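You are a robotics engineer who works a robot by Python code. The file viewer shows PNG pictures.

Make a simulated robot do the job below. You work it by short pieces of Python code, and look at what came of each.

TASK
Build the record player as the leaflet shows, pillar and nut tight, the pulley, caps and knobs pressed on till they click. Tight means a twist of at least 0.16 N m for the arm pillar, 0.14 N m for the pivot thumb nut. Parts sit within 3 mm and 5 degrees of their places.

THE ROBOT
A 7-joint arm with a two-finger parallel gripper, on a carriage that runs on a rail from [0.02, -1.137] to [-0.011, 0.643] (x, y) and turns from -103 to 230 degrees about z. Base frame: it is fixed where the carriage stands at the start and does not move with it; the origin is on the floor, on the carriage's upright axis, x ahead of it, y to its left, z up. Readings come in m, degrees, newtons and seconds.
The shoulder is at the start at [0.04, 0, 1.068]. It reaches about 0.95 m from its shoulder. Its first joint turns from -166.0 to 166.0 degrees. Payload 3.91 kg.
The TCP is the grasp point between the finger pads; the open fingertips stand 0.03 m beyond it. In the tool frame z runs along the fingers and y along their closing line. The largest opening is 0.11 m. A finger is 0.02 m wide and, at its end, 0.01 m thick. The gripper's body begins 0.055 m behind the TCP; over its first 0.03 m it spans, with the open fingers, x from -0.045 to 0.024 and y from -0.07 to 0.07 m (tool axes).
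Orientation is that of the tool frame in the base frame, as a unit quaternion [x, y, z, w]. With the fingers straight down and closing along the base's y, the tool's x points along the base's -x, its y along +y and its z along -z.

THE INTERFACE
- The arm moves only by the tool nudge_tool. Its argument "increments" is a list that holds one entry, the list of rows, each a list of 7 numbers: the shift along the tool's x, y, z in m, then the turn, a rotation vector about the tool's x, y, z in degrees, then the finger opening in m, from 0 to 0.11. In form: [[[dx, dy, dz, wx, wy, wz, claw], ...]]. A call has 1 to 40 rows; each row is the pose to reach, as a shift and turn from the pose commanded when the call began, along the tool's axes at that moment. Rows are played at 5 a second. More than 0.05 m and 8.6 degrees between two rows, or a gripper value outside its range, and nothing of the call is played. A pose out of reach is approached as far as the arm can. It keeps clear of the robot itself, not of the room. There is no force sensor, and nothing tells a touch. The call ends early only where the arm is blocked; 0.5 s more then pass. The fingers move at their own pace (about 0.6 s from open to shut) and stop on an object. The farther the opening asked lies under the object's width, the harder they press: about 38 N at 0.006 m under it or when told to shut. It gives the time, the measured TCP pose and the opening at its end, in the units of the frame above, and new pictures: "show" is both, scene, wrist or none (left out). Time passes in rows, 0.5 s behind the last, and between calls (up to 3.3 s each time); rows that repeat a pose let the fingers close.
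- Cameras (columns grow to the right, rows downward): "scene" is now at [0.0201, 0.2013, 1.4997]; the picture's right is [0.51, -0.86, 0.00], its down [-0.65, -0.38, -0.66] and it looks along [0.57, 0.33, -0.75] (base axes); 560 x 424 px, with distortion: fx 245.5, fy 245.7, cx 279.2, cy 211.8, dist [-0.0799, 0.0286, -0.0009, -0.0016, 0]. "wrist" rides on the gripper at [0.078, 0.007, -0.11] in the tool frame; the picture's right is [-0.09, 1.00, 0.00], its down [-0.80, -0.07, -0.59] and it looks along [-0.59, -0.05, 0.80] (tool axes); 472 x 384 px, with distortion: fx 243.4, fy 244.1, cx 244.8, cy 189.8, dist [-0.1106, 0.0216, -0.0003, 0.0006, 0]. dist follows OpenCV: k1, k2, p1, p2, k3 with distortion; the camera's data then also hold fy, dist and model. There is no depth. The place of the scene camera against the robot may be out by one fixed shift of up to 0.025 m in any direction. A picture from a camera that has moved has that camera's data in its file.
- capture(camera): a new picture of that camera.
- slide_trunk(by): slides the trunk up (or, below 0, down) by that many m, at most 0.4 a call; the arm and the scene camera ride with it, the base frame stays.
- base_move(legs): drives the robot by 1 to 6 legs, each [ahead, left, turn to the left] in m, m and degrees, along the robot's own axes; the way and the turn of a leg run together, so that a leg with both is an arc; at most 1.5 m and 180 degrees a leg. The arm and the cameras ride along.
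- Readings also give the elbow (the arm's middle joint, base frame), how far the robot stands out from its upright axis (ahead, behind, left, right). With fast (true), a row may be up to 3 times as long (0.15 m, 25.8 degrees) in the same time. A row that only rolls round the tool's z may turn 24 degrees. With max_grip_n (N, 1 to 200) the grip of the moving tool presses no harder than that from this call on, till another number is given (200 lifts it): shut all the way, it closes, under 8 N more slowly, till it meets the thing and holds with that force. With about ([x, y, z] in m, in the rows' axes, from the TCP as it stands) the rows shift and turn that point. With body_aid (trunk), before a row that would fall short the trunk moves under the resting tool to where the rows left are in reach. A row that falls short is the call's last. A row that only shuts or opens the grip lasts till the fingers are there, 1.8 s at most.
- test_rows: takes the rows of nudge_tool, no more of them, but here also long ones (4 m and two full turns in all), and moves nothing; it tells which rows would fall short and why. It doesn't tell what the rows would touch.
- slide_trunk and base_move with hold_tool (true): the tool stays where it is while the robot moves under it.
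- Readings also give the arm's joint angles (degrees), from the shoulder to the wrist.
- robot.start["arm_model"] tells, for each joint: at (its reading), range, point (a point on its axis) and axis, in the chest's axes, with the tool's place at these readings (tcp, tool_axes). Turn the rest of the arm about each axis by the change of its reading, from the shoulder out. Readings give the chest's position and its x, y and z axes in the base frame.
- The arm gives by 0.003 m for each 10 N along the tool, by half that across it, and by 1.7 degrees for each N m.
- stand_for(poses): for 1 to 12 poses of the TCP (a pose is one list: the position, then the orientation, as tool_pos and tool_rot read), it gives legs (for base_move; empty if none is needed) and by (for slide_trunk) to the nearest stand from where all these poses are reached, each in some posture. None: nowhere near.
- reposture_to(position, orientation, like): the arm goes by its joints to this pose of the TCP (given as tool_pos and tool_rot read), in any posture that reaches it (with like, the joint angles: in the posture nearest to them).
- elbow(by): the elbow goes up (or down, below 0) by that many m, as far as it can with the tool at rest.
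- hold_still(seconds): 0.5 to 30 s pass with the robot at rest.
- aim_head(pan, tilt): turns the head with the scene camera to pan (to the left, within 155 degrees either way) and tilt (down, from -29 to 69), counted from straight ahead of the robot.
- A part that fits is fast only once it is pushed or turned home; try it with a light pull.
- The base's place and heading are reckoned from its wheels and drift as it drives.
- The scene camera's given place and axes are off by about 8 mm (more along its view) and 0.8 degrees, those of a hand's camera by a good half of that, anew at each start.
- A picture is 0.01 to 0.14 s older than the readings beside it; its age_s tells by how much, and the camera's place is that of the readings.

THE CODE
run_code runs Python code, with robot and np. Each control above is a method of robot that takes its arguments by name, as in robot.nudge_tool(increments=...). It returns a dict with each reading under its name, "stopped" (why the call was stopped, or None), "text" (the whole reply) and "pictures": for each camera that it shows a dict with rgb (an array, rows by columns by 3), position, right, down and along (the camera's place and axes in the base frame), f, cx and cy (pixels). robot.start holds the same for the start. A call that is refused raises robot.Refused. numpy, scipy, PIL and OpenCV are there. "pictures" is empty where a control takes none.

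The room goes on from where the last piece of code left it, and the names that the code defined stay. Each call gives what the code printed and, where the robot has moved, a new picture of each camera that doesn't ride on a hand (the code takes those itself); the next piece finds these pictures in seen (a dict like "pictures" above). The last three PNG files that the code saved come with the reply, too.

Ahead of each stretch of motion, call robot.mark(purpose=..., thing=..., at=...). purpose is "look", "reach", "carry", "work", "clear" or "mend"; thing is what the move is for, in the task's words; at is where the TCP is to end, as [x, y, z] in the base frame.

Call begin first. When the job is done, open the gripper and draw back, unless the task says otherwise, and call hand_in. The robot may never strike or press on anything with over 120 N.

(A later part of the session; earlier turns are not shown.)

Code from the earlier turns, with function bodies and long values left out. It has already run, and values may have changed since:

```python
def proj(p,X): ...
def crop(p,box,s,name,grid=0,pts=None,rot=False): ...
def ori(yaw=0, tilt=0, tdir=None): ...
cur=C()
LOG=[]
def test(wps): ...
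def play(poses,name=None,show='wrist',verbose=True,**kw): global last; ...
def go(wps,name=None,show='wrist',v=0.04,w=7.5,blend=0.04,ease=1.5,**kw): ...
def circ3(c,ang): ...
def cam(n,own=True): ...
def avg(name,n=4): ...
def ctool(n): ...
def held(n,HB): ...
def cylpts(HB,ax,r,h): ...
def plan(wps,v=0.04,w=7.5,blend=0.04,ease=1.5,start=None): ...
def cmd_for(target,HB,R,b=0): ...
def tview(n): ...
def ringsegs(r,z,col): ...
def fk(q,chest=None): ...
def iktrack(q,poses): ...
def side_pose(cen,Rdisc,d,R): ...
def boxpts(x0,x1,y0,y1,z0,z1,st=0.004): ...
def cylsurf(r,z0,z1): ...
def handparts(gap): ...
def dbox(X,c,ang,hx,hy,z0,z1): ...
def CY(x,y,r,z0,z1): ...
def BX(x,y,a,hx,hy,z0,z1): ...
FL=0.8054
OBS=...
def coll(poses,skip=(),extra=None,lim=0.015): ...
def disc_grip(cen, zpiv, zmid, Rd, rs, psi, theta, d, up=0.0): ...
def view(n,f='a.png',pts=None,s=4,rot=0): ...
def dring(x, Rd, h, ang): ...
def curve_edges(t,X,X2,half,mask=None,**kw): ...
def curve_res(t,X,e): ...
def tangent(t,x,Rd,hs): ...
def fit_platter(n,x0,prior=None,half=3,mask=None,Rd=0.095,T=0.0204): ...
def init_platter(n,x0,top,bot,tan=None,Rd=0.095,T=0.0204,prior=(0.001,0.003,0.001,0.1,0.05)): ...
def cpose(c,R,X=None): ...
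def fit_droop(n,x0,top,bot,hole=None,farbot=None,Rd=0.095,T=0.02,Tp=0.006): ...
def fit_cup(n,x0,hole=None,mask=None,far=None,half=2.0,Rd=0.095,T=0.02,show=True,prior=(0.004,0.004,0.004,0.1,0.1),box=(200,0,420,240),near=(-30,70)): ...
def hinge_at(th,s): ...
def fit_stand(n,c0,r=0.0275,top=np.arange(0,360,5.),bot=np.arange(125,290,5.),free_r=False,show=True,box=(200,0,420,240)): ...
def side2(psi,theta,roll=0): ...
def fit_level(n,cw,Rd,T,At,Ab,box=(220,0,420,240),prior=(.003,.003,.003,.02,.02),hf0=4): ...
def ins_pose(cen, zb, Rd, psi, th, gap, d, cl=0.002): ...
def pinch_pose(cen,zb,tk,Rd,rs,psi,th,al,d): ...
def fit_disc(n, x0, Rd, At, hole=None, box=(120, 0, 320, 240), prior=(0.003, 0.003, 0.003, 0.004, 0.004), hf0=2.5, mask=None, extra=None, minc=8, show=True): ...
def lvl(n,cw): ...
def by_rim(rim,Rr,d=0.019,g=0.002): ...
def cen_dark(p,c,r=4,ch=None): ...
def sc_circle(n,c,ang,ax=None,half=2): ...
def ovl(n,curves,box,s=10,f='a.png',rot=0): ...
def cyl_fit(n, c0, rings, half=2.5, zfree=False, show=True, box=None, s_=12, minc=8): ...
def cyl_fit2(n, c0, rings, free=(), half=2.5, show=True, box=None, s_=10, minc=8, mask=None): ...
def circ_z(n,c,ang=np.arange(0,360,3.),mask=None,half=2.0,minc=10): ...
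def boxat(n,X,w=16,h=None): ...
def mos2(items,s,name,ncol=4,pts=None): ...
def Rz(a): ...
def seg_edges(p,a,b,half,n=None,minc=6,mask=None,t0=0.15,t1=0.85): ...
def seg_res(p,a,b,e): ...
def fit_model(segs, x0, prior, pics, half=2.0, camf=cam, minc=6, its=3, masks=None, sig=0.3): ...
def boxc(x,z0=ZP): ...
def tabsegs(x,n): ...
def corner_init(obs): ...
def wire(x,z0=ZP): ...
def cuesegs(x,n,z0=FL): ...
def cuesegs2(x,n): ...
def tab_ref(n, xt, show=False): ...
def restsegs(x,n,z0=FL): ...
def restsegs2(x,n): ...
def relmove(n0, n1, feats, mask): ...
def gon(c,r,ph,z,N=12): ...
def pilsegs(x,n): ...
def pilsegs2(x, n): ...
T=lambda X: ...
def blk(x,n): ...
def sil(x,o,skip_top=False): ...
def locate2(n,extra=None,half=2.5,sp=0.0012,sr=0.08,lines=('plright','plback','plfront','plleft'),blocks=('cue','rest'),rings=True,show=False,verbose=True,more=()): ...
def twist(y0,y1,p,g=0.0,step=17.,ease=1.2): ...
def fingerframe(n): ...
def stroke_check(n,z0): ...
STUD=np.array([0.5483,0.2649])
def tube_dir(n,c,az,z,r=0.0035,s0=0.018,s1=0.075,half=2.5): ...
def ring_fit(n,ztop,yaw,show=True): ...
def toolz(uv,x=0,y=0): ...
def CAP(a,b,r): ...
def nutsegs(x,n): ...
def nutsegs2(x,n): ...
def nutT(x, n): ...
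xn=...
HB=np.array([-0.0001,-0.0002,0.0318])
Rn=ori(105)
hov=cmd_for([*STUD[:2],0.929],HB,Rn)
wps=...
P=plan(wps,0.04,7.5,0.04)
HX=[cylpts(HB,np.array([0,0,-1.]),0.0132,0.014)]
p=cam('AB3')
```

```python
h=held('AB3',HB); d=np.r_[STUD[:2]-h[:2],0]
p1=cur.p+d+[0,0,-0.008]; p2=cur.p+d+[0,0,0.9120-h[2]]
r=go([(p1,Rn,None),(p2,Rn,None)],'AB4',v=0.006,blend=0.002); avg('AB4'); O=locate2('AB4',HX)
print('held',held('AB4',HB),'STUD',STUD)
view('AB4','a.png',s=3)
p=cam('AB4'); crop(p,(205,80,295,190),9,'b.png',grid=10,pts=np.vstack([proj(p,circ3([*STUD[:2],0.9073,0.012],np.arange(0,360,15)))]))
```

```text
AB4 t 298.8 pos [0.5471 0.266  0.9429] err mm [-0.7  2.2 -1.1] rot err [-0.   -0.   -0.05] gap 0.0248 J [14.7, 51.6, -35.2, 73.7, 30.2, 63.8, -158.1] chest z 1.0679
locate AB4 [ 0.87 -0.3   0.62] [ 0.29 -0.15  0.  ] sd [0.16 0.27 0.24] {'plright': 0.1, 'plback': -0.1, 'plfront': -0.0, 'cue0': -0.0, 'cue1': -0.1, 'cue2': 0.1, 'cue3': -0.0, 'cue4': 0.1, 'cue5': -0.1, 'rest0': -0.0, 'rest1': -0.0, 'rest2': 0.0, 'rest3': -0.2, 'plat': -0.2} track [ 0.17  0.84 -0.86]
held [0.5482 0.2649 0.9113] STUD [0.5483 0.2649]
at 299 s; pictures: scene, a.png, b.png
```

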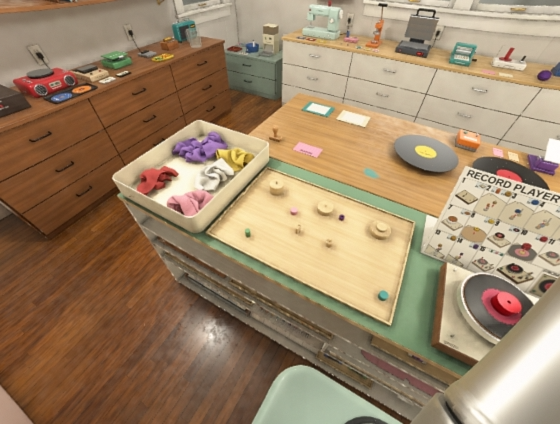

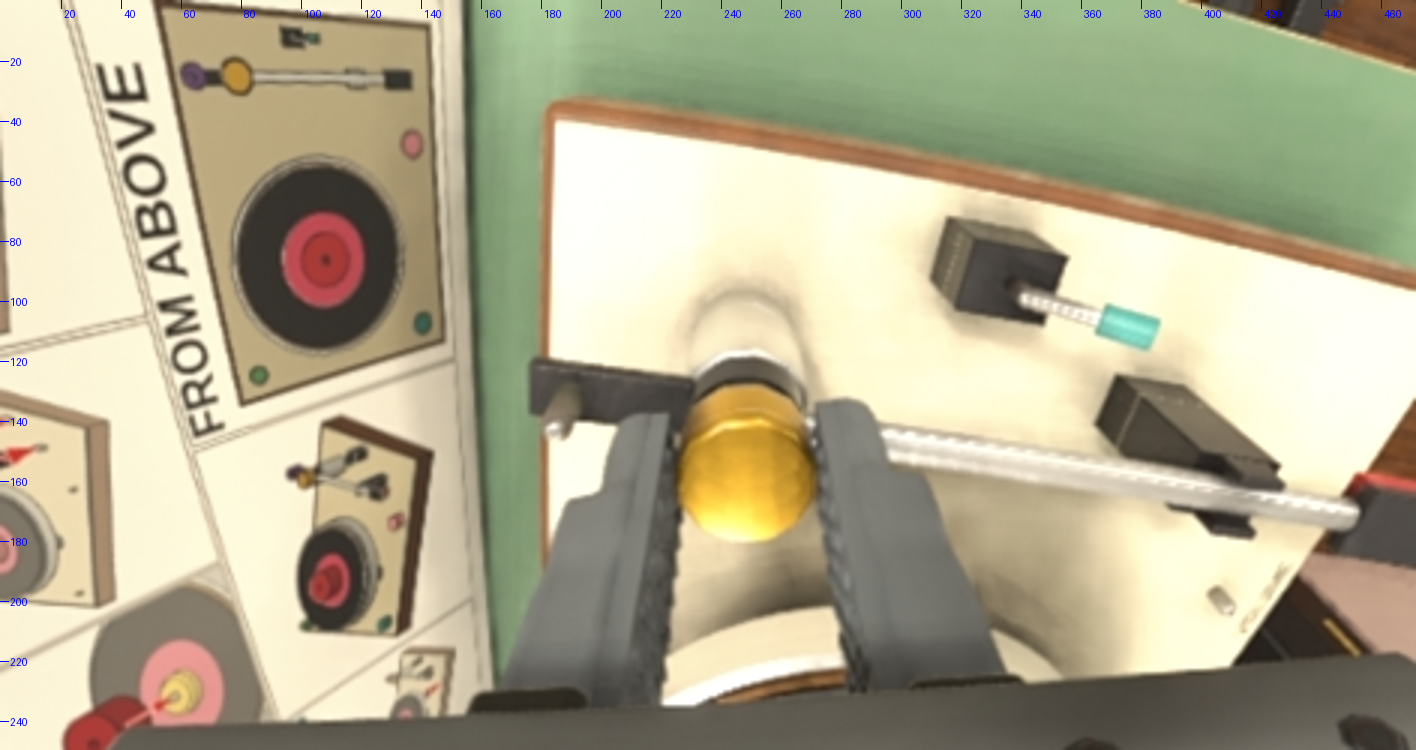

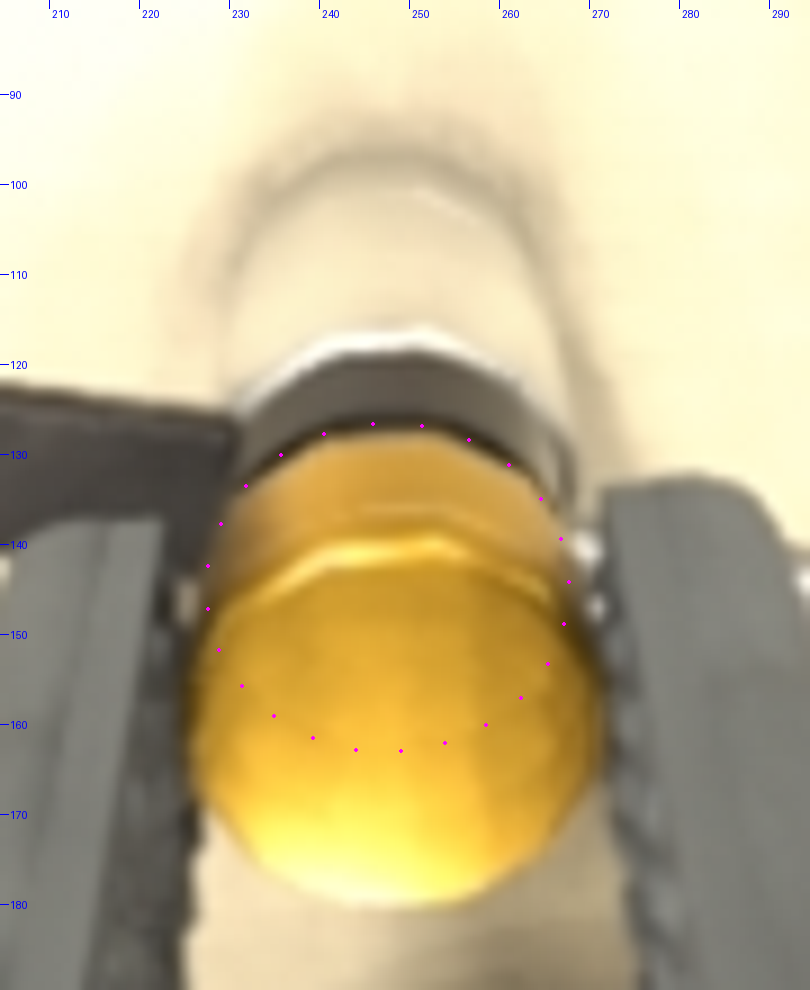

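```python
r=go([(cur.p+[0,0,-0.003],Rn,None)],'AB5',v=0.003,blend=0.001); avg('AB5'); O=locate2('AB5',HX)
print('held',held('AB5',HB),'STUD',STUD)
p=cam('AB5'); crop(p,(205,80,295,190),9,'b.png',grid=10,pts=np.vstack([proj(p,circ3([*STUD[:2],0.9073,0.012],np.arange(0,360,15)))]))
for l in LOG[-60:]:
    if l[0] and l[0][0] in 'Y': print(l[0],l[1],l[3],l[4]['t'],l[4]['joint angles'][-1])
```

```text
AB5 t 299.4 pos [0.5471 0.2661 0.9429] err mm [-0.7  2.3  1.9] rot err [-0.14 -0.18 -0.05] gap 0.0248 J [14.8, 51.7, -35.1, 73.7, 30.2, 63.7, -158.1] chest z 1.0681
locate AB5 [ 0.89 -0.25  0.56] [ 0.3  -0.16 -0.  ] sd [0.16 0.27 0.24] {'plright': 0.1, 'plback': -0.1, 'plfront': -0.1, 'cue0': -0.1, 'cue1': -0.1, 'cue2': 0.1, 'cue3': -0.0, 'cue4': 0.2, 'cue5': -0.1, 'rest0': -0.0, 'rest1': -0.0, 'rest2': -0.0, 'rest3': -0.1, 'plat': -0.2} track [0.12 0.87 2.08]
held [0.5482 0.2649 0.9113] STUD [0.5483 0.2649]
Y1 [0.487  1.1397 0.899 ] 0.034 202.2 41.7
Y2 [0.4885 1.1401 0.86  ] 0.0 204.0 42.8
Y3 [0.4321 0.2613 0.9311] 0.0 209.7 -76.0
Y4 [0.433  0.2609 0.9135] 0.0 211.4 -76.4
Y5 [0.4328 0.2609 0.8996] 0.0 212.6 -77.5
at 299 s; pictures: scene, b.png
```

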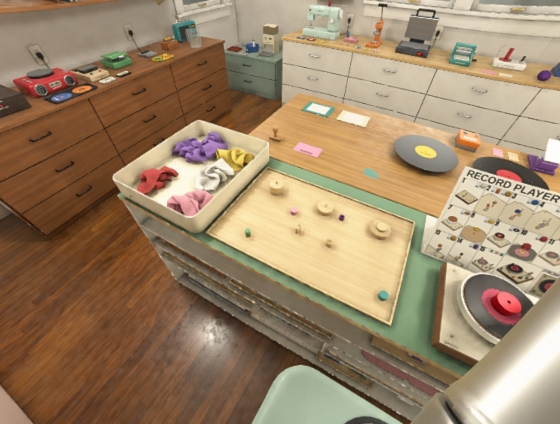

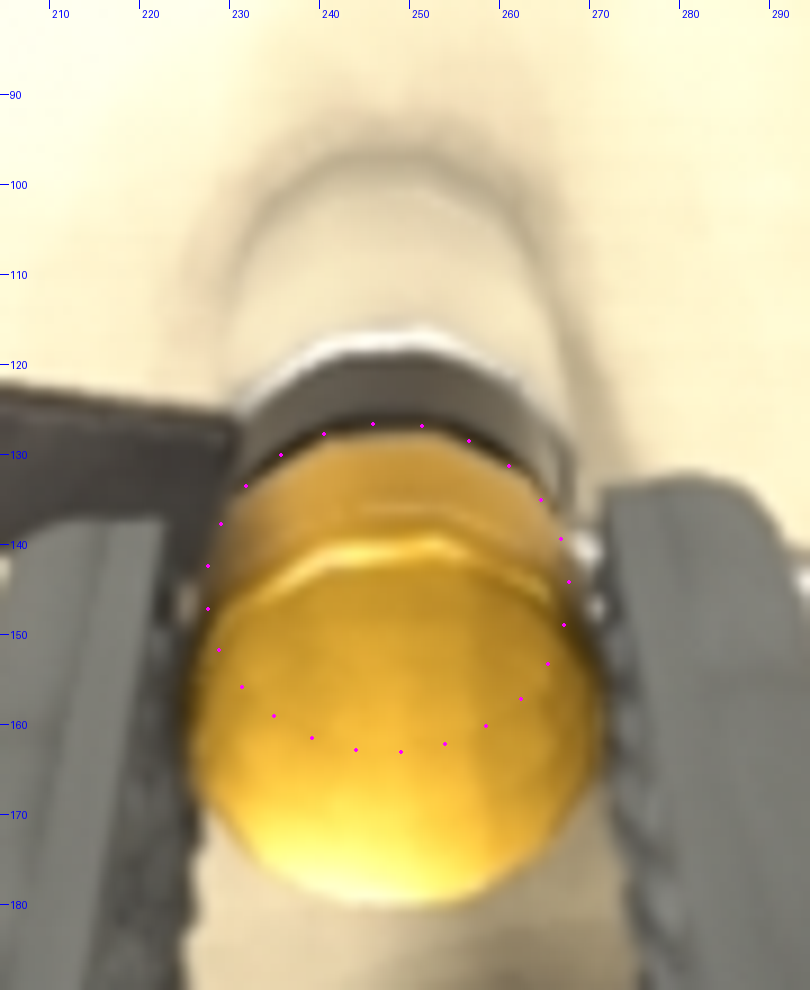

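```python
z0n=ctool('AB5')[0]; pN=cur.p.copy(); print(pN,z0n)
for l in LOG:
    if l[0] and l[0][0] in 'Z': print(l[0],l[1],l[3],l[4]['t'],l[4]['joint angles'][-1],np.round(np.degrees(np.arctan2(*(-l[2].apply([1,0,0]))[[1,0]])),0))
robot.mark(purpose='work',thing='pivot thumb nut',at=list(pN))
r=play(twist(105,-225,pN,0.0),'AB6'); t1=stroke_check('AB6',z0n); print(t1)
view('AB6','a.png',s=3)
```

```text
[0.5478 0.2638 0.941 ] [0.5479 0.2646 0.9431]
Z1 [0.4166 0.9003 0.897 ] 0.046 217.5 -76.6 88.0
Z2 [0.4178 0.9012 0.8533] 0.0 219.5 -78.5 87.0
Z3 [0.5477 0.264  0.9241] 0.0 224.2 -158.2 105.0
Z4 [0.5477 0.2641 0.9043] 0.0 225.9 -158.4 105.0
Z5 [0.5477 0.2641 0.9008] 0.0 226.6 -158.5 105.0
Z6 [0.5476 0.2643 0.8963] 0.0 227.6 -158.4 105.0
Z7 [0.5476 0.2643 0.8963] 0.0 230.1 -30.7 -35.0
Z8 [0.5476 0.2643 0.8963] 0.0 233.1 157.8 130.0
Z9 [0.5479 0.2644 0.8983] 0.0 237.7 -154.4 100.0
Z10 [0.5479 0.2644 0.8983] 0.0 242.0 158.1 130.0
Z11 [0.5482 0.2647 0.8972] 0.0 246.7 -154.9 100.0
Z12 [0.5482 0.2647 0.8972] 0.0 249.1 11.8 -80.0
Z13 [0.5482 0.2647 0.8972] 0.0 251.3 158.3 130.0
Z14 [0.5482 0.2647 0.8963] 0.0 256.2 -155.3 100.0
Z15 [0.5482 0.2647 0.8963] 0.0 258.5 -40.5 -25.0
Z16 [0.5482 0.2647 0.8963] 0.0 260.3 55.0 -125.0
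Z17 [0.5482 0.2647 0.8963] 0.0 262.3 158.3 130.0
Z18 [0.5482 0.2647 0.8955] 0.0 266.8 -73.9 10.0
Z19 [0.5482 0.2647 0.8955] 0.0 269.0 25.7 -95.0
Z20 [0.5482 0.2647 0.8955] 0.0 270.5 73.7 -145.0
AB6 t 304.0 pos [0.5476 0.2659 0.9433] err mm [-0.2  2.1  2.3] rot err [ 0.15  0.06 -0.03] gap 0.0248 J [-0.9, 74.8, -80.9, 73.7, 72.9, 86.0, 153.7] chest z 1.069
   advance mm 0.73 yaw lag 0.1 gap 0.0248
[0.5479 0.265  0.9423]
at 304 s; pictures: scene, a.png
```

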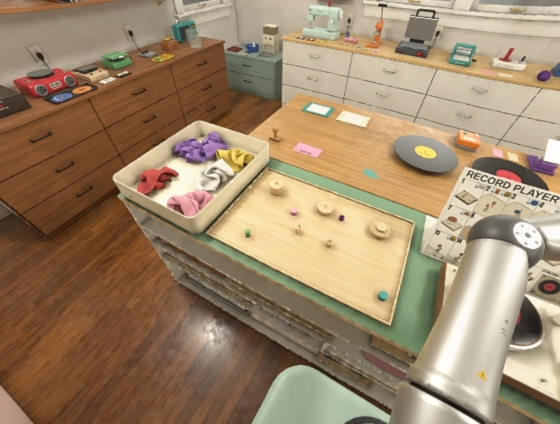

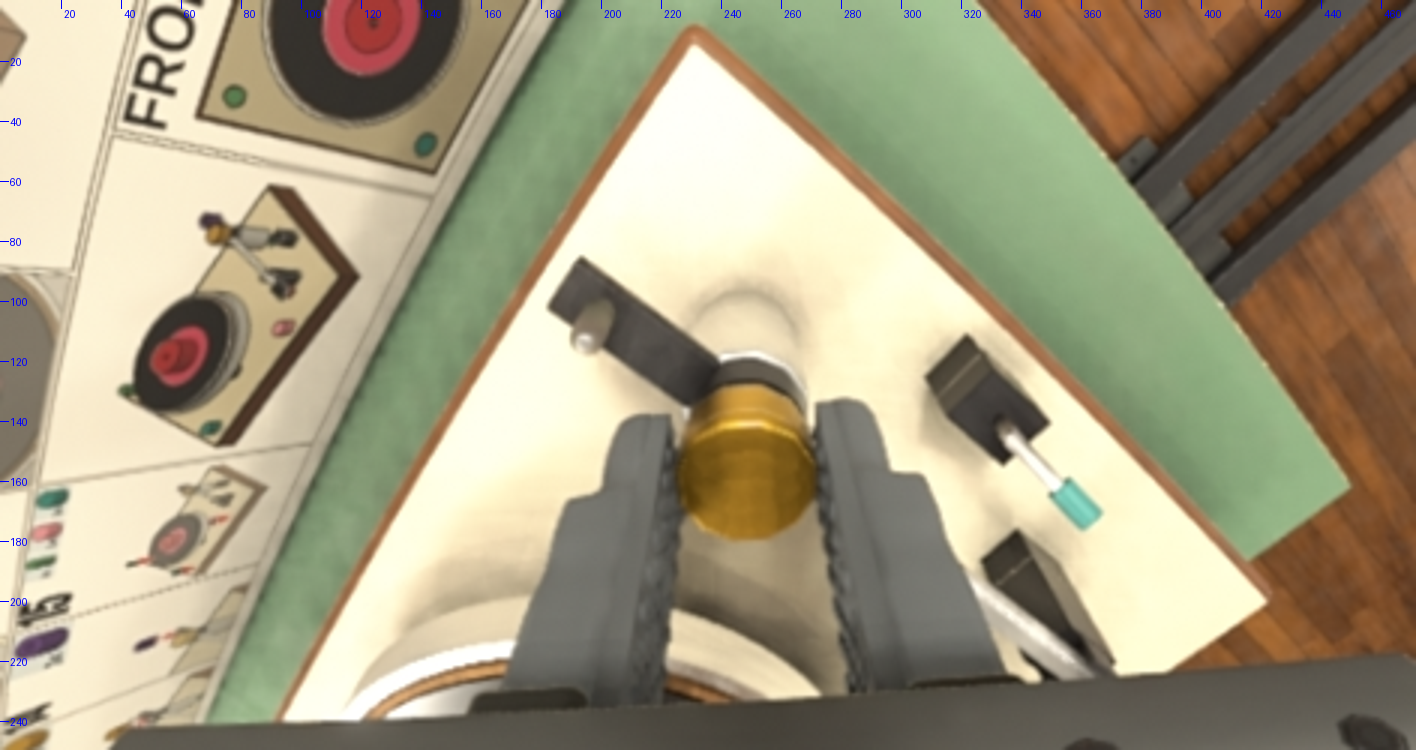

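```python
def rewind(y0,y1,p,g=0.033):
    return [(np.array(p),ori(y0),g)]+twist(y0,y1,p,g,step=22.)+[(np.array(p),ori(y1),0.0)]
def nutcheck(n,show=True):
    global xn
    xn,E=fit_model(nutT,[0,0,0.033,0.0138,0.013,0.0003,15],np.array([0.003,0.001,0.003,1e-4,1e-4,1e-4,8]),[n],camf=tview,half=2.5)
    if show:
        p=tview(n); crop(p,(205,100,295,200),8,'b.png',grid=10,pts=np.vstack([proj(p,np.linspace(a,b,6)) for a,b in nutT(xn,0)]))
pN=np.array([0.5480,0.2640,0.9410])
r=play(rewind(-225,105,pN),'AB7'); avg('AB7'); locate2('AB7',HX); z1=ctool('AB7')[0]; print(z1)
r=play(twist(105,-225,pN,0.0),'AB8'); t1=stroke_check('AB8',z1); print(t1)
view('AB8','a.png',s=3); nutcheck('AB8')
```

```text
AB7 t 308.7 pos [0.548  0.2659 0.9416] err mm [0.  1.9 0.6] rot err [-0.11  0.23  0.21] gap 0.0249 J [14.5, 52.3, -35.8, 73.5, 30.8, 64.0, -158.5] chest z 1.068
locate AB7 [ 0.33 -0.3  -0.59] [ 0.28 -0.2  -0.1 ] sd [0.16 0.29 0.24] {'plright': 0.1, 'plback': -0.1, 'plfront': -0.1, 'cue0': 0.0, 'cue1': -0.1, 'cue2': 0.0, 'cue3': -0.1, 'cue4': 0.2, 'cue5': -0.2, 'rest0': 0.0, 'rest1': -0.1, 'rest2': 0.0, 'rest3': -0.1, 'plat': -0.2} track [ 0.16  0.27 -0.5 ]
[0.5482 0.2643 0.9405]
AB8 t 313.7 pos [0.5484 0.2664 0.9414] err mm [0.4 2.4 0.4] rot err [-0.06  0.15  0.44] gap 0.0249 J [-0.9, 74.8, -81.0, 73.6, 72.7, 85.9, 153.6] chest z 1.0669
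   advance mm 0.89 yaw lag 0.35 gap 0.0249
[0.5486 0.2646 0.9396]
fit [ 0.0001  0.0002  0.0291  0.0138  0.013   0.0006 13.2879] 
 sd [0.0005 0.0001 0.0009 0.0001 0.0001 0.0001 1.3367] cost 32.6
{'AB8': [0.1, -0.4, -0.2, -0.0, 0.2, 0.1, -0.4, -0.3, 0.2, 0.6, 0.1, 0.0, 0.2, -0.2]}
at 314 s; pictures: scene, a.png, b.png
```

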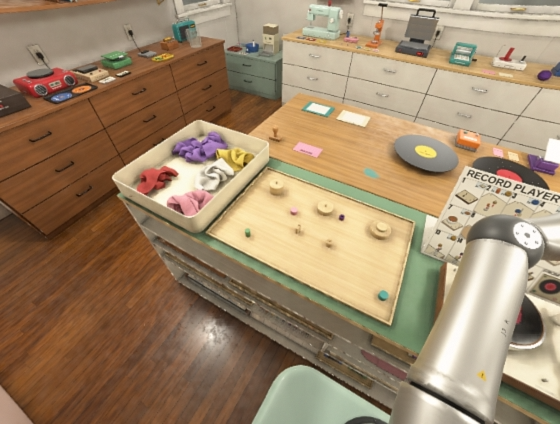

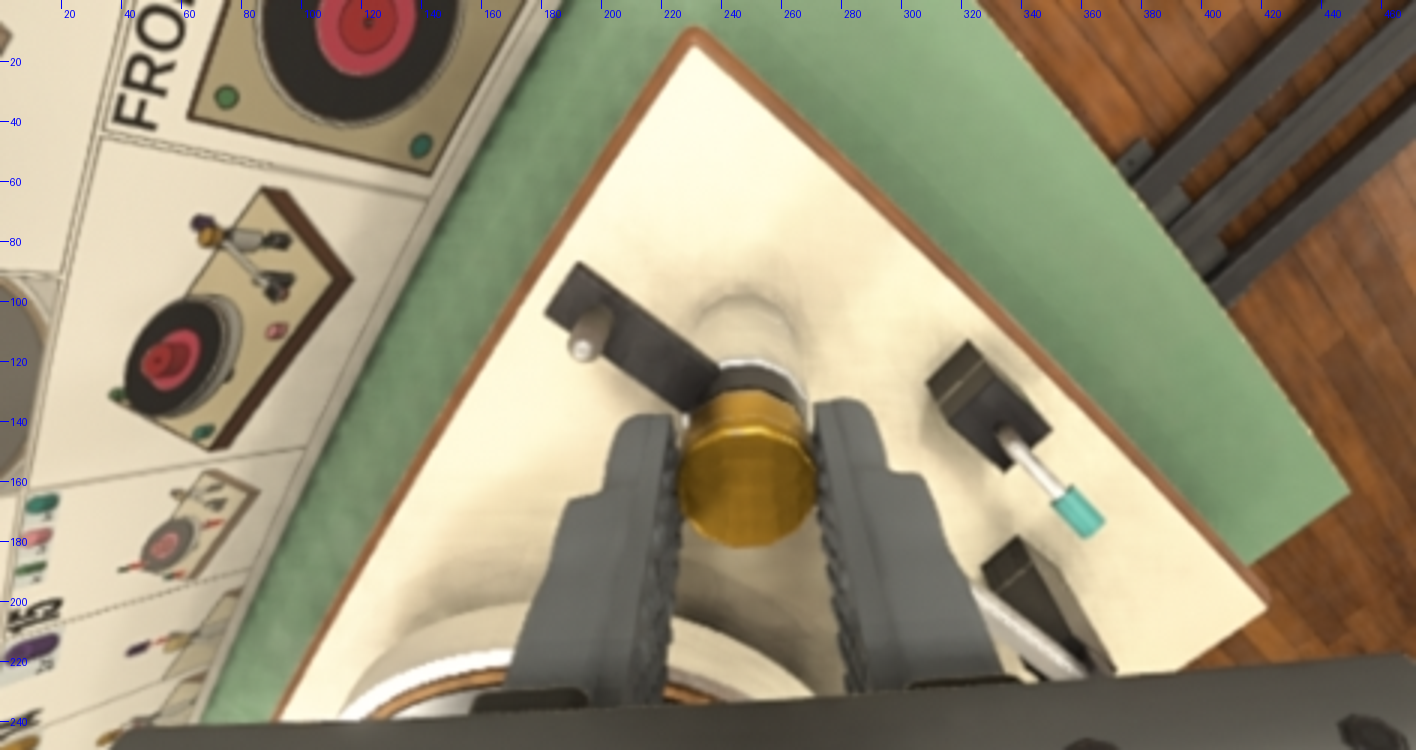

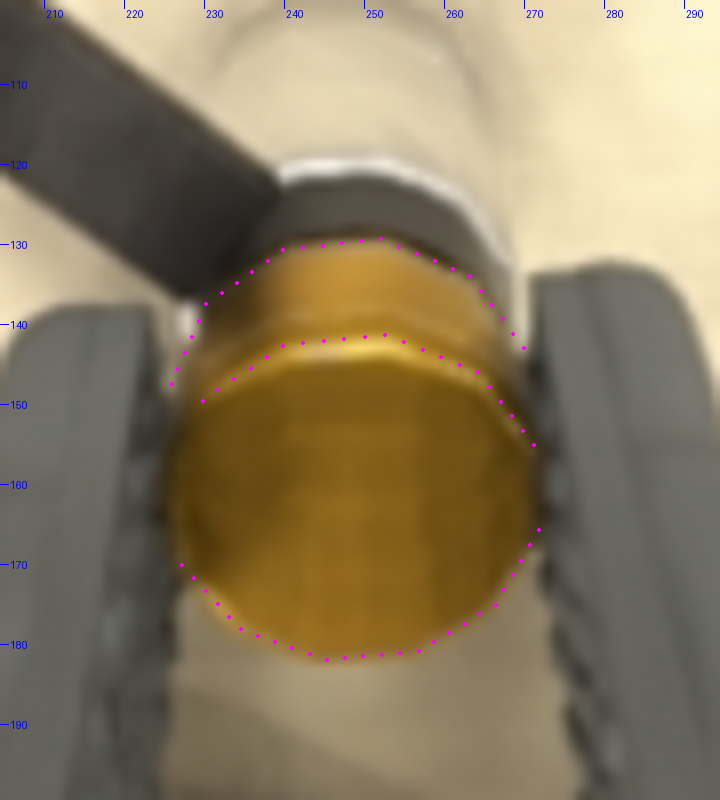

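```python
pN=np.array([0.5480,0.2641,0.9402])
r=play(rewind(-225,105,pN),'AB9'); avg('AB9'); locate2('AB9',HX); z1=ctool('AB9')[0]; print(z1)
r=play(twist(105,-225,pN,0.0),'AB10'); t1=stroke_check('AB10',z1); print(t1)
view('AB10','a.png',s=3); nutcheck('AB10')
```

```text
AB9 t 319.0 pos [0.5476 0.2654 0.9416] err mm [-0.4  1.3  1.4] rot err [-0.   -0.   -0.05] gap 0.0249 J [14.3, 52.4, -36.2, 73.6, 31.3, 63.8, -158.7] chest z 1.069
locate AB9 [ 0.31 -1.34  0.37] [ 0.26 -0.05  0.07] sd [0.15 0.29 0.24] {'plright': 0.1, 'plback': -0.1, 'plfront': -0.1, 'cue0': -0.0, 'cue1': -0.1, 'cue2': 0.1, 'cue3': -0.0, 'cue4': 0.2, 'cue5': -0.1, 'rest0': 0.0, 'rest1': -0.1, 'rest2': -0.0, 'rest3': -0.1, 'plat': -0.2} track [ 0.18 -0.21  0.29]
[0.5482 0.2639 0.9405]
AB10 t 323.6 pos [0.5482 0.2645 0.9405] err mm [0.2 0.4 0.3] rot err [-0.19 -0.17 -0.28] gap 0.0249 J [-1.1, 75.2, -81.3, 73.9, 73.5, 85.8, 153.8] chest z 1.0686
   advance mm 0.96 yaw lag -0.13 gap 0.0249
[0.5482 0.2645 0.9395]
fit [-0.0003  0.0002  0.0302  0.0138  0.013   0.0005 14.0631] 
 sd [0.0005 0.0001 0.0009 0.0001 0.0001 0.0001 1.3403] cost 26.3
{'AB10': [0.2, -0.4, -0.2, -0.0, 0.2, 0.0, -0.3, -0.1, 0.1, 0.6, 0.2, -0.1, 0.2, -0.1]}
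at 324 s; pictures: scene, a.png, b.png
```

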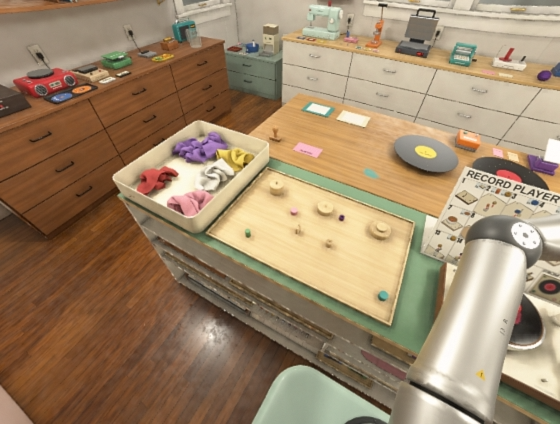

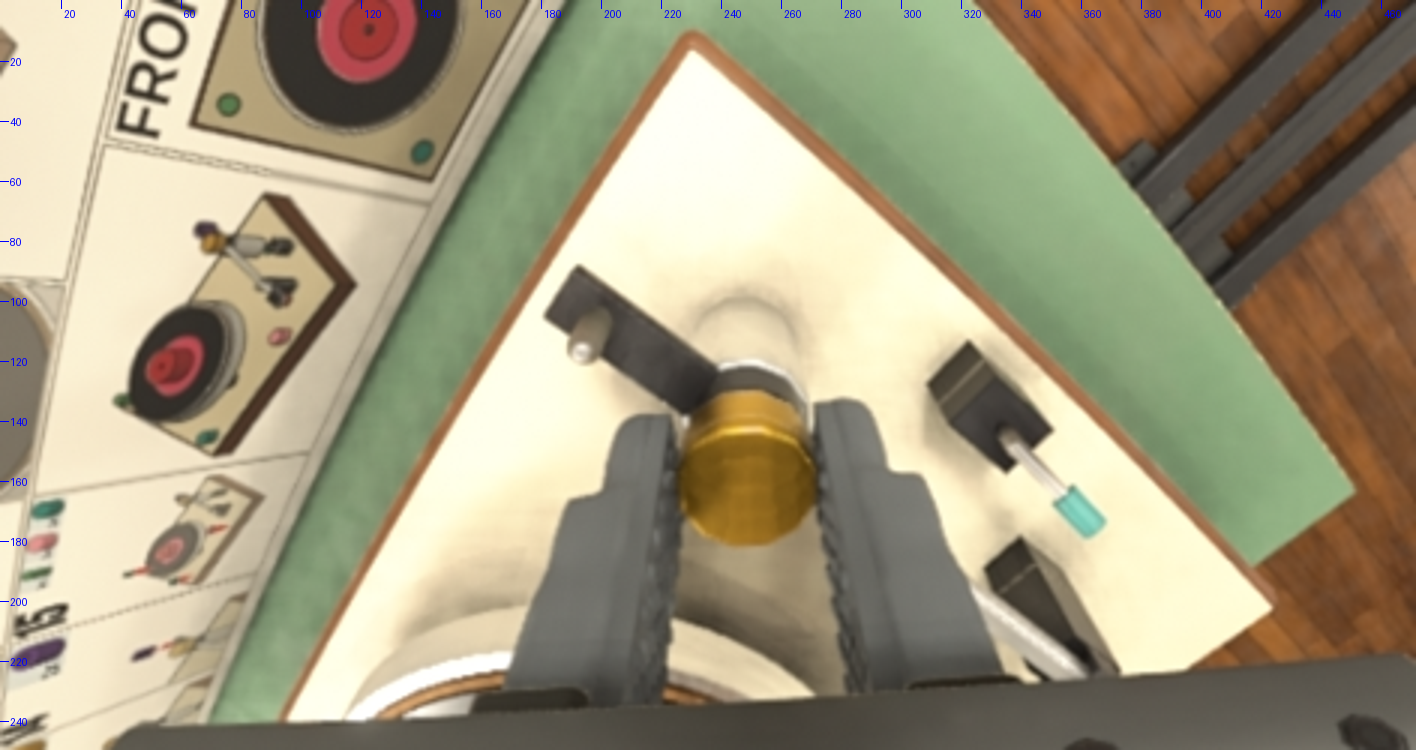

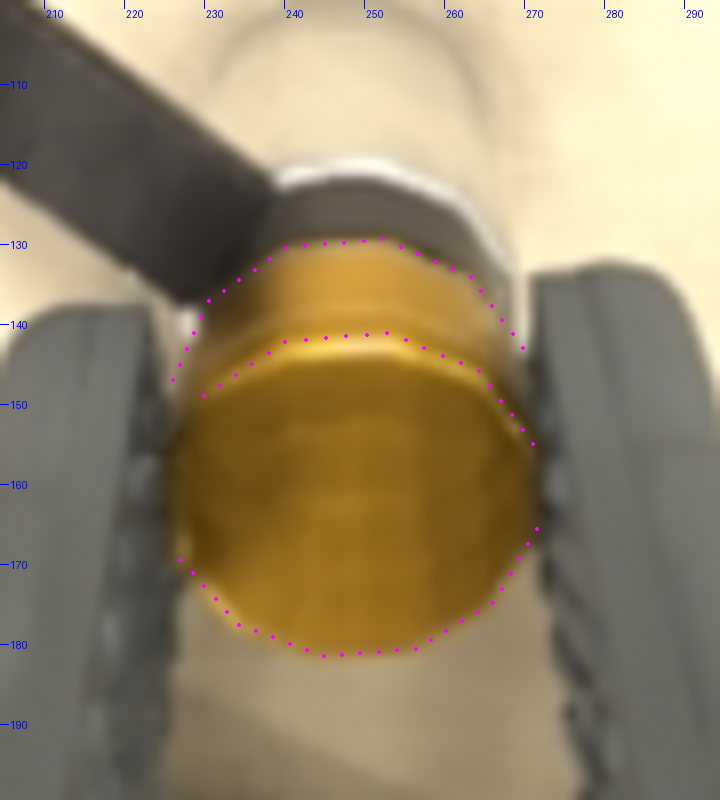

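```python
pN=np.array([0.5480,0.2643,0.9397])
r=play(rewind(-225,105,pN),'AB11'); avg('AB11'); locate2('AB11',HX); z1=ctool('AB11')[0]; print(z1)
r=play(twist(105,-105,pN,0.0),'AB12'); t1=stroke_check('AB12',z1); print(t1)
view('AB12','a.png',s=3); nutcheck('AB12')
```

```text
AB11 t 328.3 pos [0.5486 0.2641 0.9392] err mm [ 0.6 -0.2 -0.5] rot err [-0.02  0.16  0.21] gap 0.0253 J [13.9, 52.7, -36.8, 73.6, 31.8, 63.9, -159.1] chest z 1.067
locate AB11 [ 0.98 -0.96  1.29] [ 0.32 -0.25  0.  ] sd [0.16 0.25 0.22] {'plright': 0.1, 'plback': -0.1, 'plfront': -0.0, 'cue0': 0.0, 'cue1': -0.1, 'cue2': 0.0, 'cue3': -0.0, 'cue4': 0.1, 'cue5': -0.1, 'rest0': 0.0, 'rest1': -0.1, 'rest2': 0.0, 'rest3': -0.1, 'plat': -0.2} track [ 0.31 -0.52 -1.  ]
[0.5483 0.2638 0.9387]
AB12 t 331.7 pos [0.5485 0.2653 0.9391] err mm [ 0.5  1.  -0.6] rot err [0.25 0.05 0.14] gap 0.0253 J [1.0, 68.1, -70.1, 73.7, 63.0, 78.8, 36.6] chest z 1.0689
   advance mm 0.73 yaw lag 0.18 gap 0.0253
[0.5485 0.266  0.938 ]
fit [-0.0007  0.0001  0.0303  0.0138  0.0131  0.0002 13.831 ] 
 sd [0.0005 0.0001 0.001  0.0001 0.0001 0.0001 1.2529] cost 35.5
{'AB12': [0.2, 0.0, 0.1, -0.1, -0.4, -0.2, 0.4, -0.5, 0.2, 0.3, -0.4, -0.1, -0.1, -0.0]}
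at 332 s; pictures: scene, a.png, b.png
```

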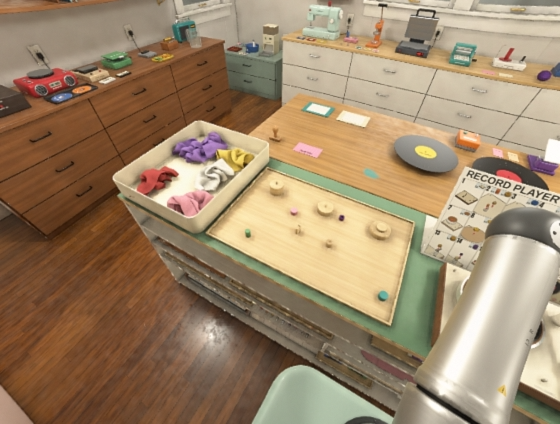

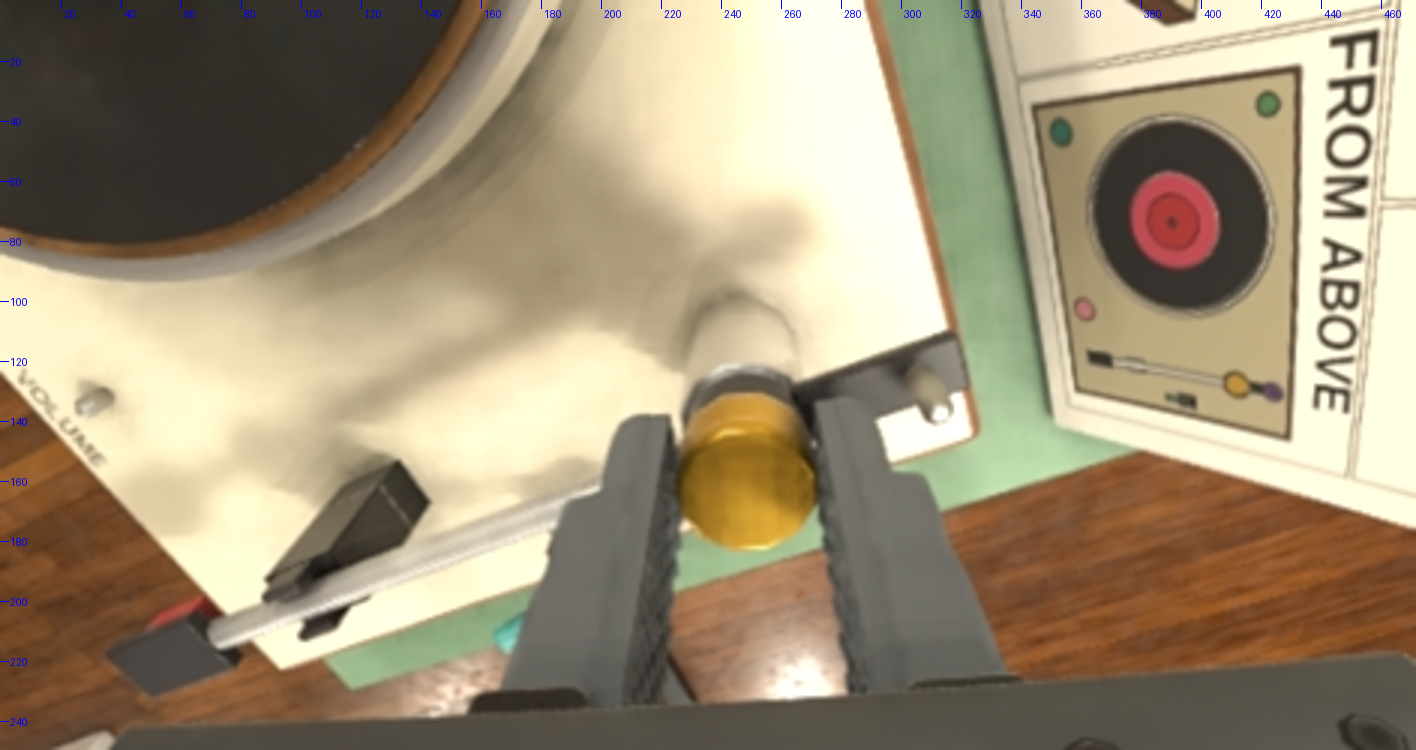

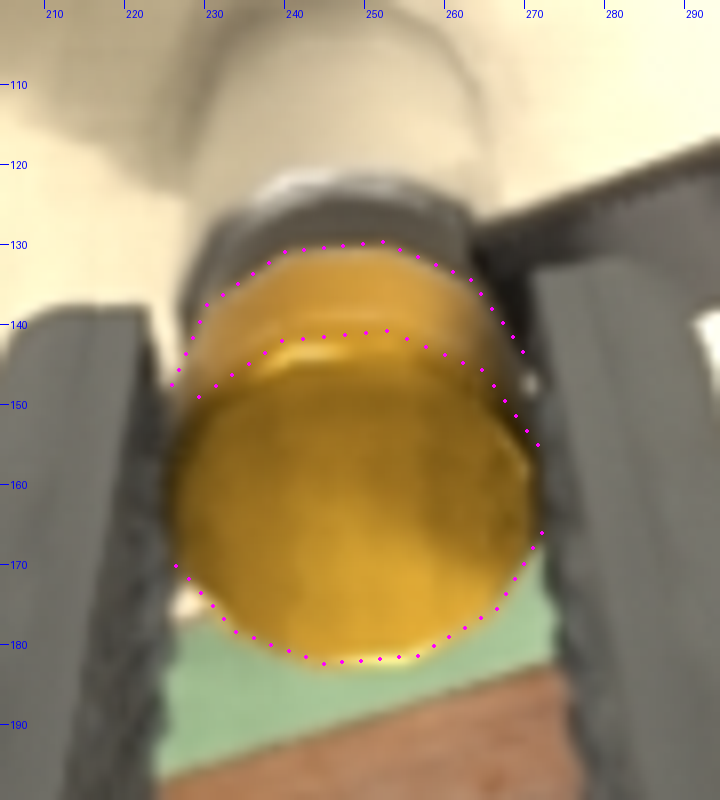

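```python
r=play(twist(-105,-225,pN,0.0),'AB13'); t1=stroke_check('AB13',z1); print(t1)
view('AB13','a.png',s=3); nutcheck('AB13')
```

```text
AB13 t 333.8 pos [0.549  0.2642 0.9393] err mm [ 1.  -0.1 -0.4] rot err [-0.09 -0.21 -0.18] gap 0.0253 J [-1.1, 75.2, -81.3, 74.0, 73.5, 85.8, 153.6] chest z 1.0657
   advance mm 0.89 yaw lag 0.02 gap 0.0253
[0.5484 0.2644 0.9378]
fit [-0.0003  0.0003  0.0292  0.0138  0.013   0.0005 13.2753] 
 sd [0.0005 0.0001 0.0009 0.0001 0.0001 0.0001 1.2751] cost 28.3
{'AB13': [0.1, -0.2, -0.2, -0.1, 0.2, 0.1, -0.4, -0.2, 0.1, 0.6, 0.1, -0.3, 0.2, -0.0]}
at 334 s; pictures: scene, a.png, b.png
```

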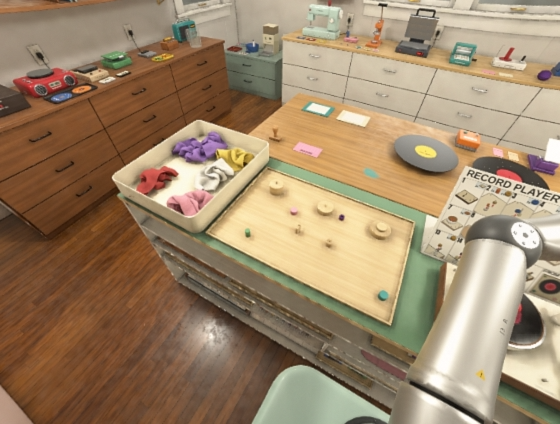

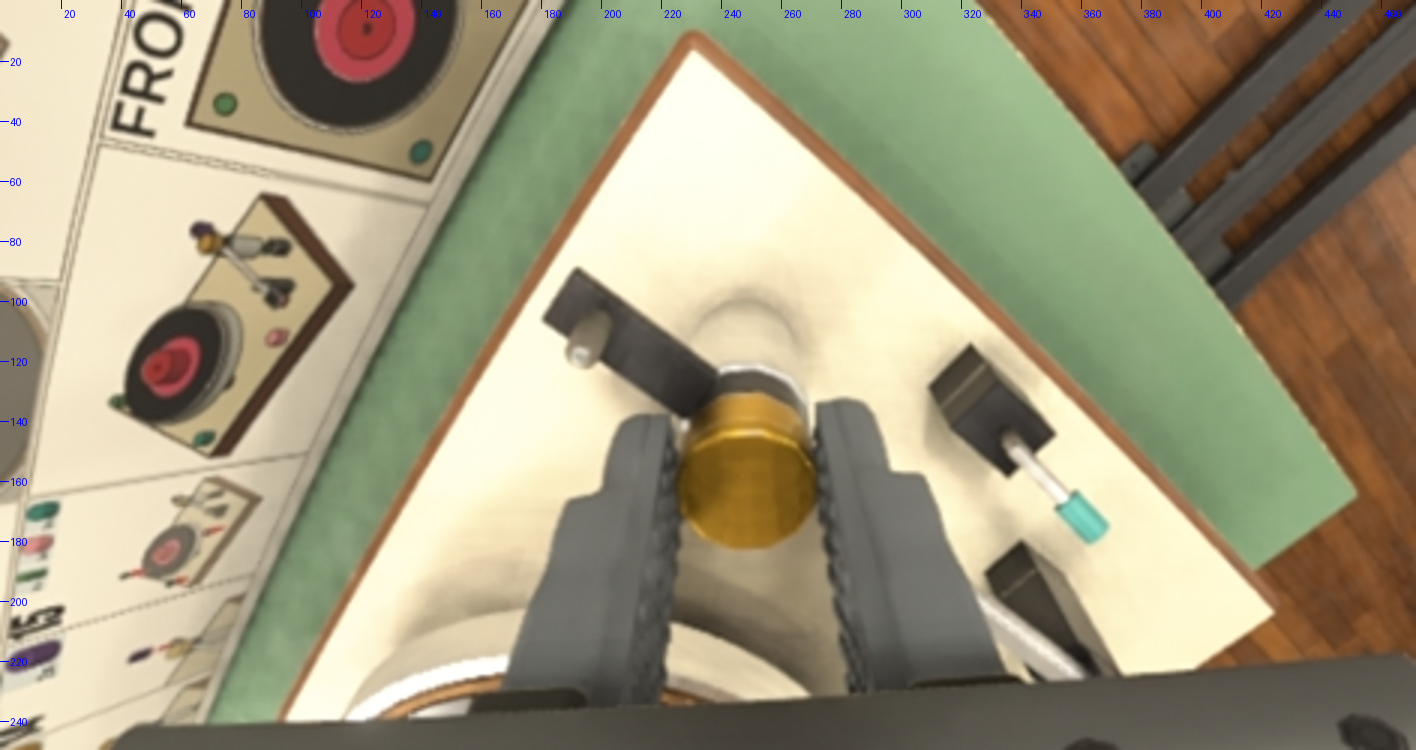

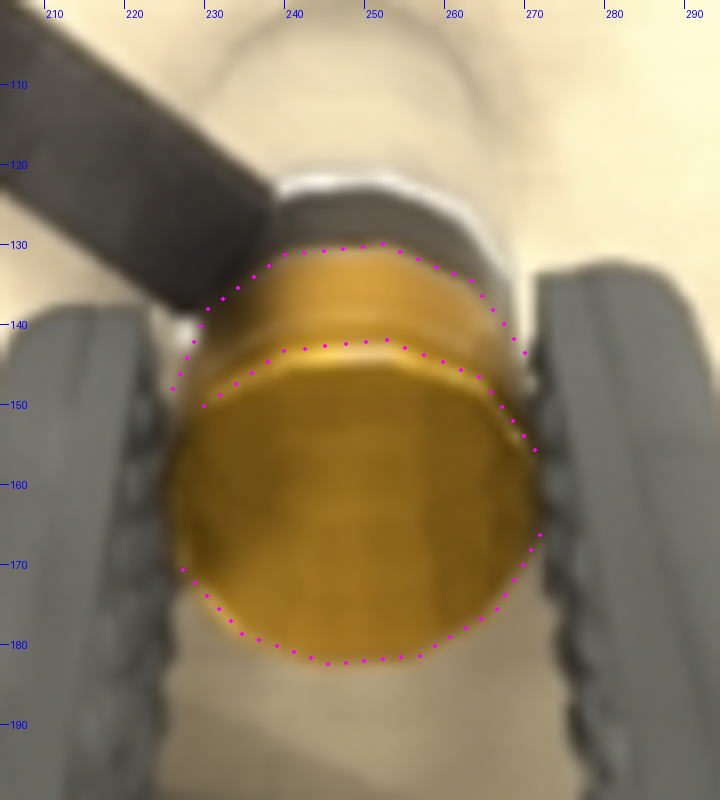

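```python
pN=np.array([0.5480,0.2645,0.9397])
r=play(rewind(-225,105,pN),'AB14'); avg('AB14'); locate2('AB14',HX); z1=ctool('AB14')[0]; print(z1); nutcheck('AB14',False)
r=play(twist(105,-65,pN,0.0,step=14.),'AB15'); t1=stroke_check('AB15',z1); print(t1)
view('AB15','a.png',s=3); nutcheck('AB15')
```

```text
AB14 t 338.5 pos [0.5481 0.2646 0.9407] err mm [0.1 0.1 1. ] rot err [0.16 0.02 0.11] gap 0.0244 J [13.5, 53.0, -37.7, 73.7, 32.9, 64.1, -159.7] chest z 1.0697
locate AB14 [1.22 0.11 0.67] [ 0.19 -0.15 -0.  ] sd [0.16 0.25 0.23] {'plright': 0.1, 'plback': -0.1, 'plfront': -0.1, 'cue0': 0.0, 'cue1': -0.1, 'cue2': 0.1, 'cue3': -0.1, 'cue4': 0.2, 'cue5': -0.1, 'rest0': 0.0, 'rest1': -0.1, 'rest2': -0.0, 'rest3': -0.2, 'plat': -0.2} track [ 0.07 -0.03 -0.69]
[0.5481 0.2645 0.939 ]
fit [ 0.0014 -0.      0.0277  0.0138  0.013   0.0008 16.3636] 
 sd [0.0004 0.0001 0.0008 0.0001 0.0001 0.0001 1.2863] cost 38.5
{'AB14': [-0.2, 0.2, -0.1, -0.9, 0.3, 0.0, -0.1, -0.0, 0.2, -0.2, 0.8, -0.1, -0.4, 0.4]}
AB15 t 341.7 pos [0.548  0.2645 0.9407] err mm [0. 0. 1.] rot err [-0.28 -0.23  0.58] gap 0.025 J [2.0, 65.1, -65.6, 74.0, 58.5, 75.7, -2.6] chest z 1.0664
   advance mm 0.12 yaw lag 0.7 gap 0.025
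[0.5478 0.2661 0.9389]
fit [ 0.001  -0.0002  0.0291  0.0138  0.013   0.0007 23.6561] 
 sd [0.0005 0.0001 0.0009 0.0001 0.0001 0.0001 1.4768] cost 51.9
{'AB15': [-0.3, 0.0, -0.2, -0.5, 0.8, -0.5, -0.2, 0.1, 0.7, -0.1, 1.0, -0.8, -0.4, 0.8]}
at 342 s; pictures: scene, a.png, b.png
```

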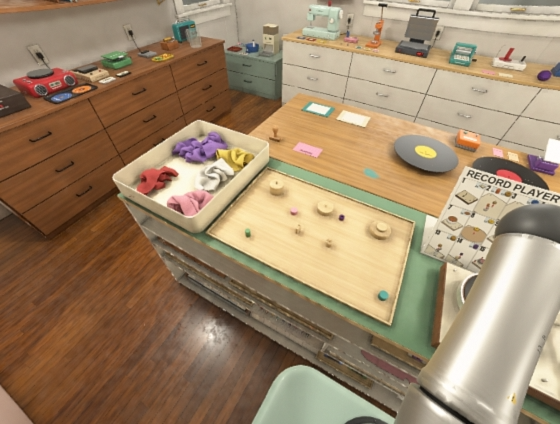

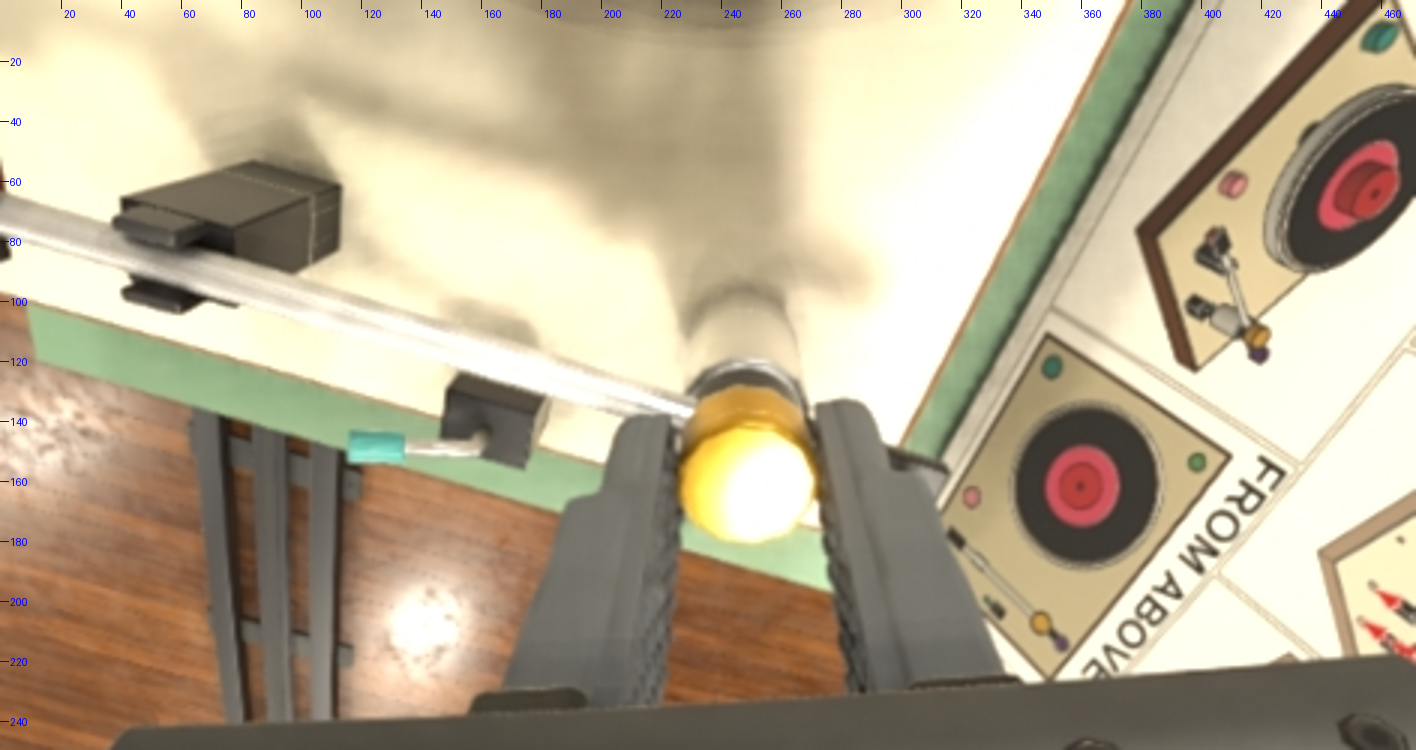

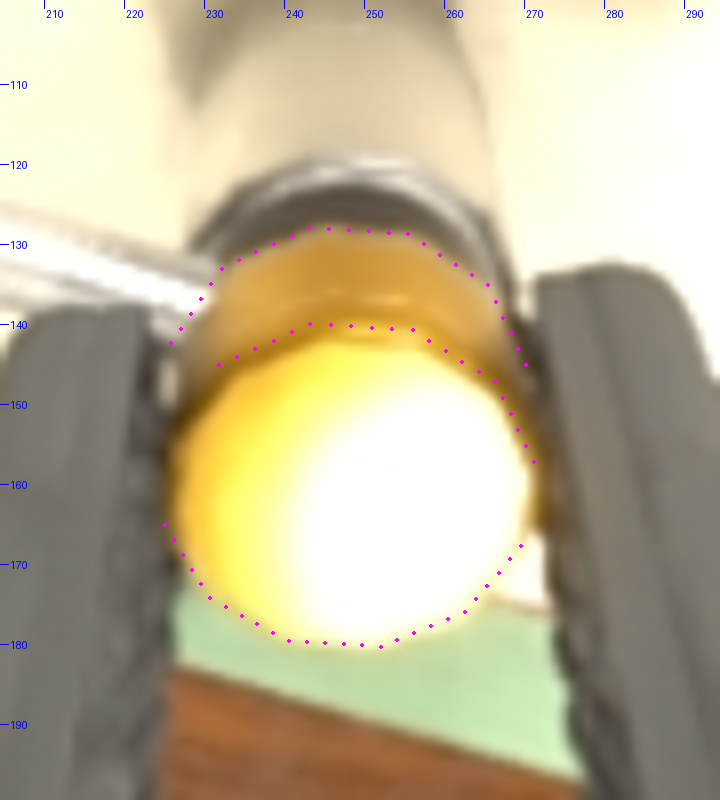

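```python
r=play(twist(-65,-105,pN,0.0,step=10.),'AB16'); t1=stroke_check('AB16',z1); print(t1)
view('AB16','a.png',s=3)
for ph in (5,15,25):
    xn,E=fit_model(nutT,[0,0,0.030,0.0138,0.013,0.0005,ph],np.array([0.003,0.001,0.003,1e-4,1e-4,1e-4,8]),['AB16'],camf=tview,half=2.5)
mos2([(n,(215,110,280,190)) for n in('AB12','AB15','AB16')],7,'b.png',ncol=3)
```

```text
AB16 t 343.3 pos [0.5481 0.2645 0.9405] err mm [0.1 0.  0.8] rot err [ 0.23 -0.11  0.46] gap 0.025 J [1.0, 68.0, -70.2, 73.7, 62.9, 78.8, 36.2] chest z 1.0685
   advance mm 0.27 yaw lag 0.63 gap 0.025
[0.5483 0.2656 0.9387]
fit [ 0.0016  0.0003  0.0272  0.0138  0.013   0.0012 15.0541] 
 sd [0.0004 0.0001 0.0008 0.0001 0.0001 0.0001 1.31  ] cost 36.6
{'AB16': [0.1, -0.1, -0.1, -0.1, -0.7, 0.0, 0.5, -0.1, -0.3, -0.0, -0.8, 0.1, 0.3, 0.2]}
fit [ 0.0015  0.0003  0.0276  0.0138  0.013   0.0012 16.9781] 
 sd [0.0004 0.0001 0.0008 0.0001 0.0001 0.0001 1.3259] cost 32.2
{'AB16': [0.0, -0.0, -0.1, 0.1, -0.4, 0.1, 0.5, -0.1, -0.3, -0.1, -0.8, 0.2, 0.4, 0.2]}
fit [ 0.0015  0.0002  0.0274  0.0138  0.013   0.0012 17.328 ] 
 sd [0.0004 0.0001 0.0008 0.0001 0.0001 0.0001 1.341 ] cost 35.8
{'AB16': [-0.0, 0.0, -0.0, 0.0, -0.4, 0.1, 0.6, -0.1, -0.3, -0.3, -0.5, 0.2, 0.3, 0.1]}
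at 343 s; pictures: scene, a.png, b.png
```

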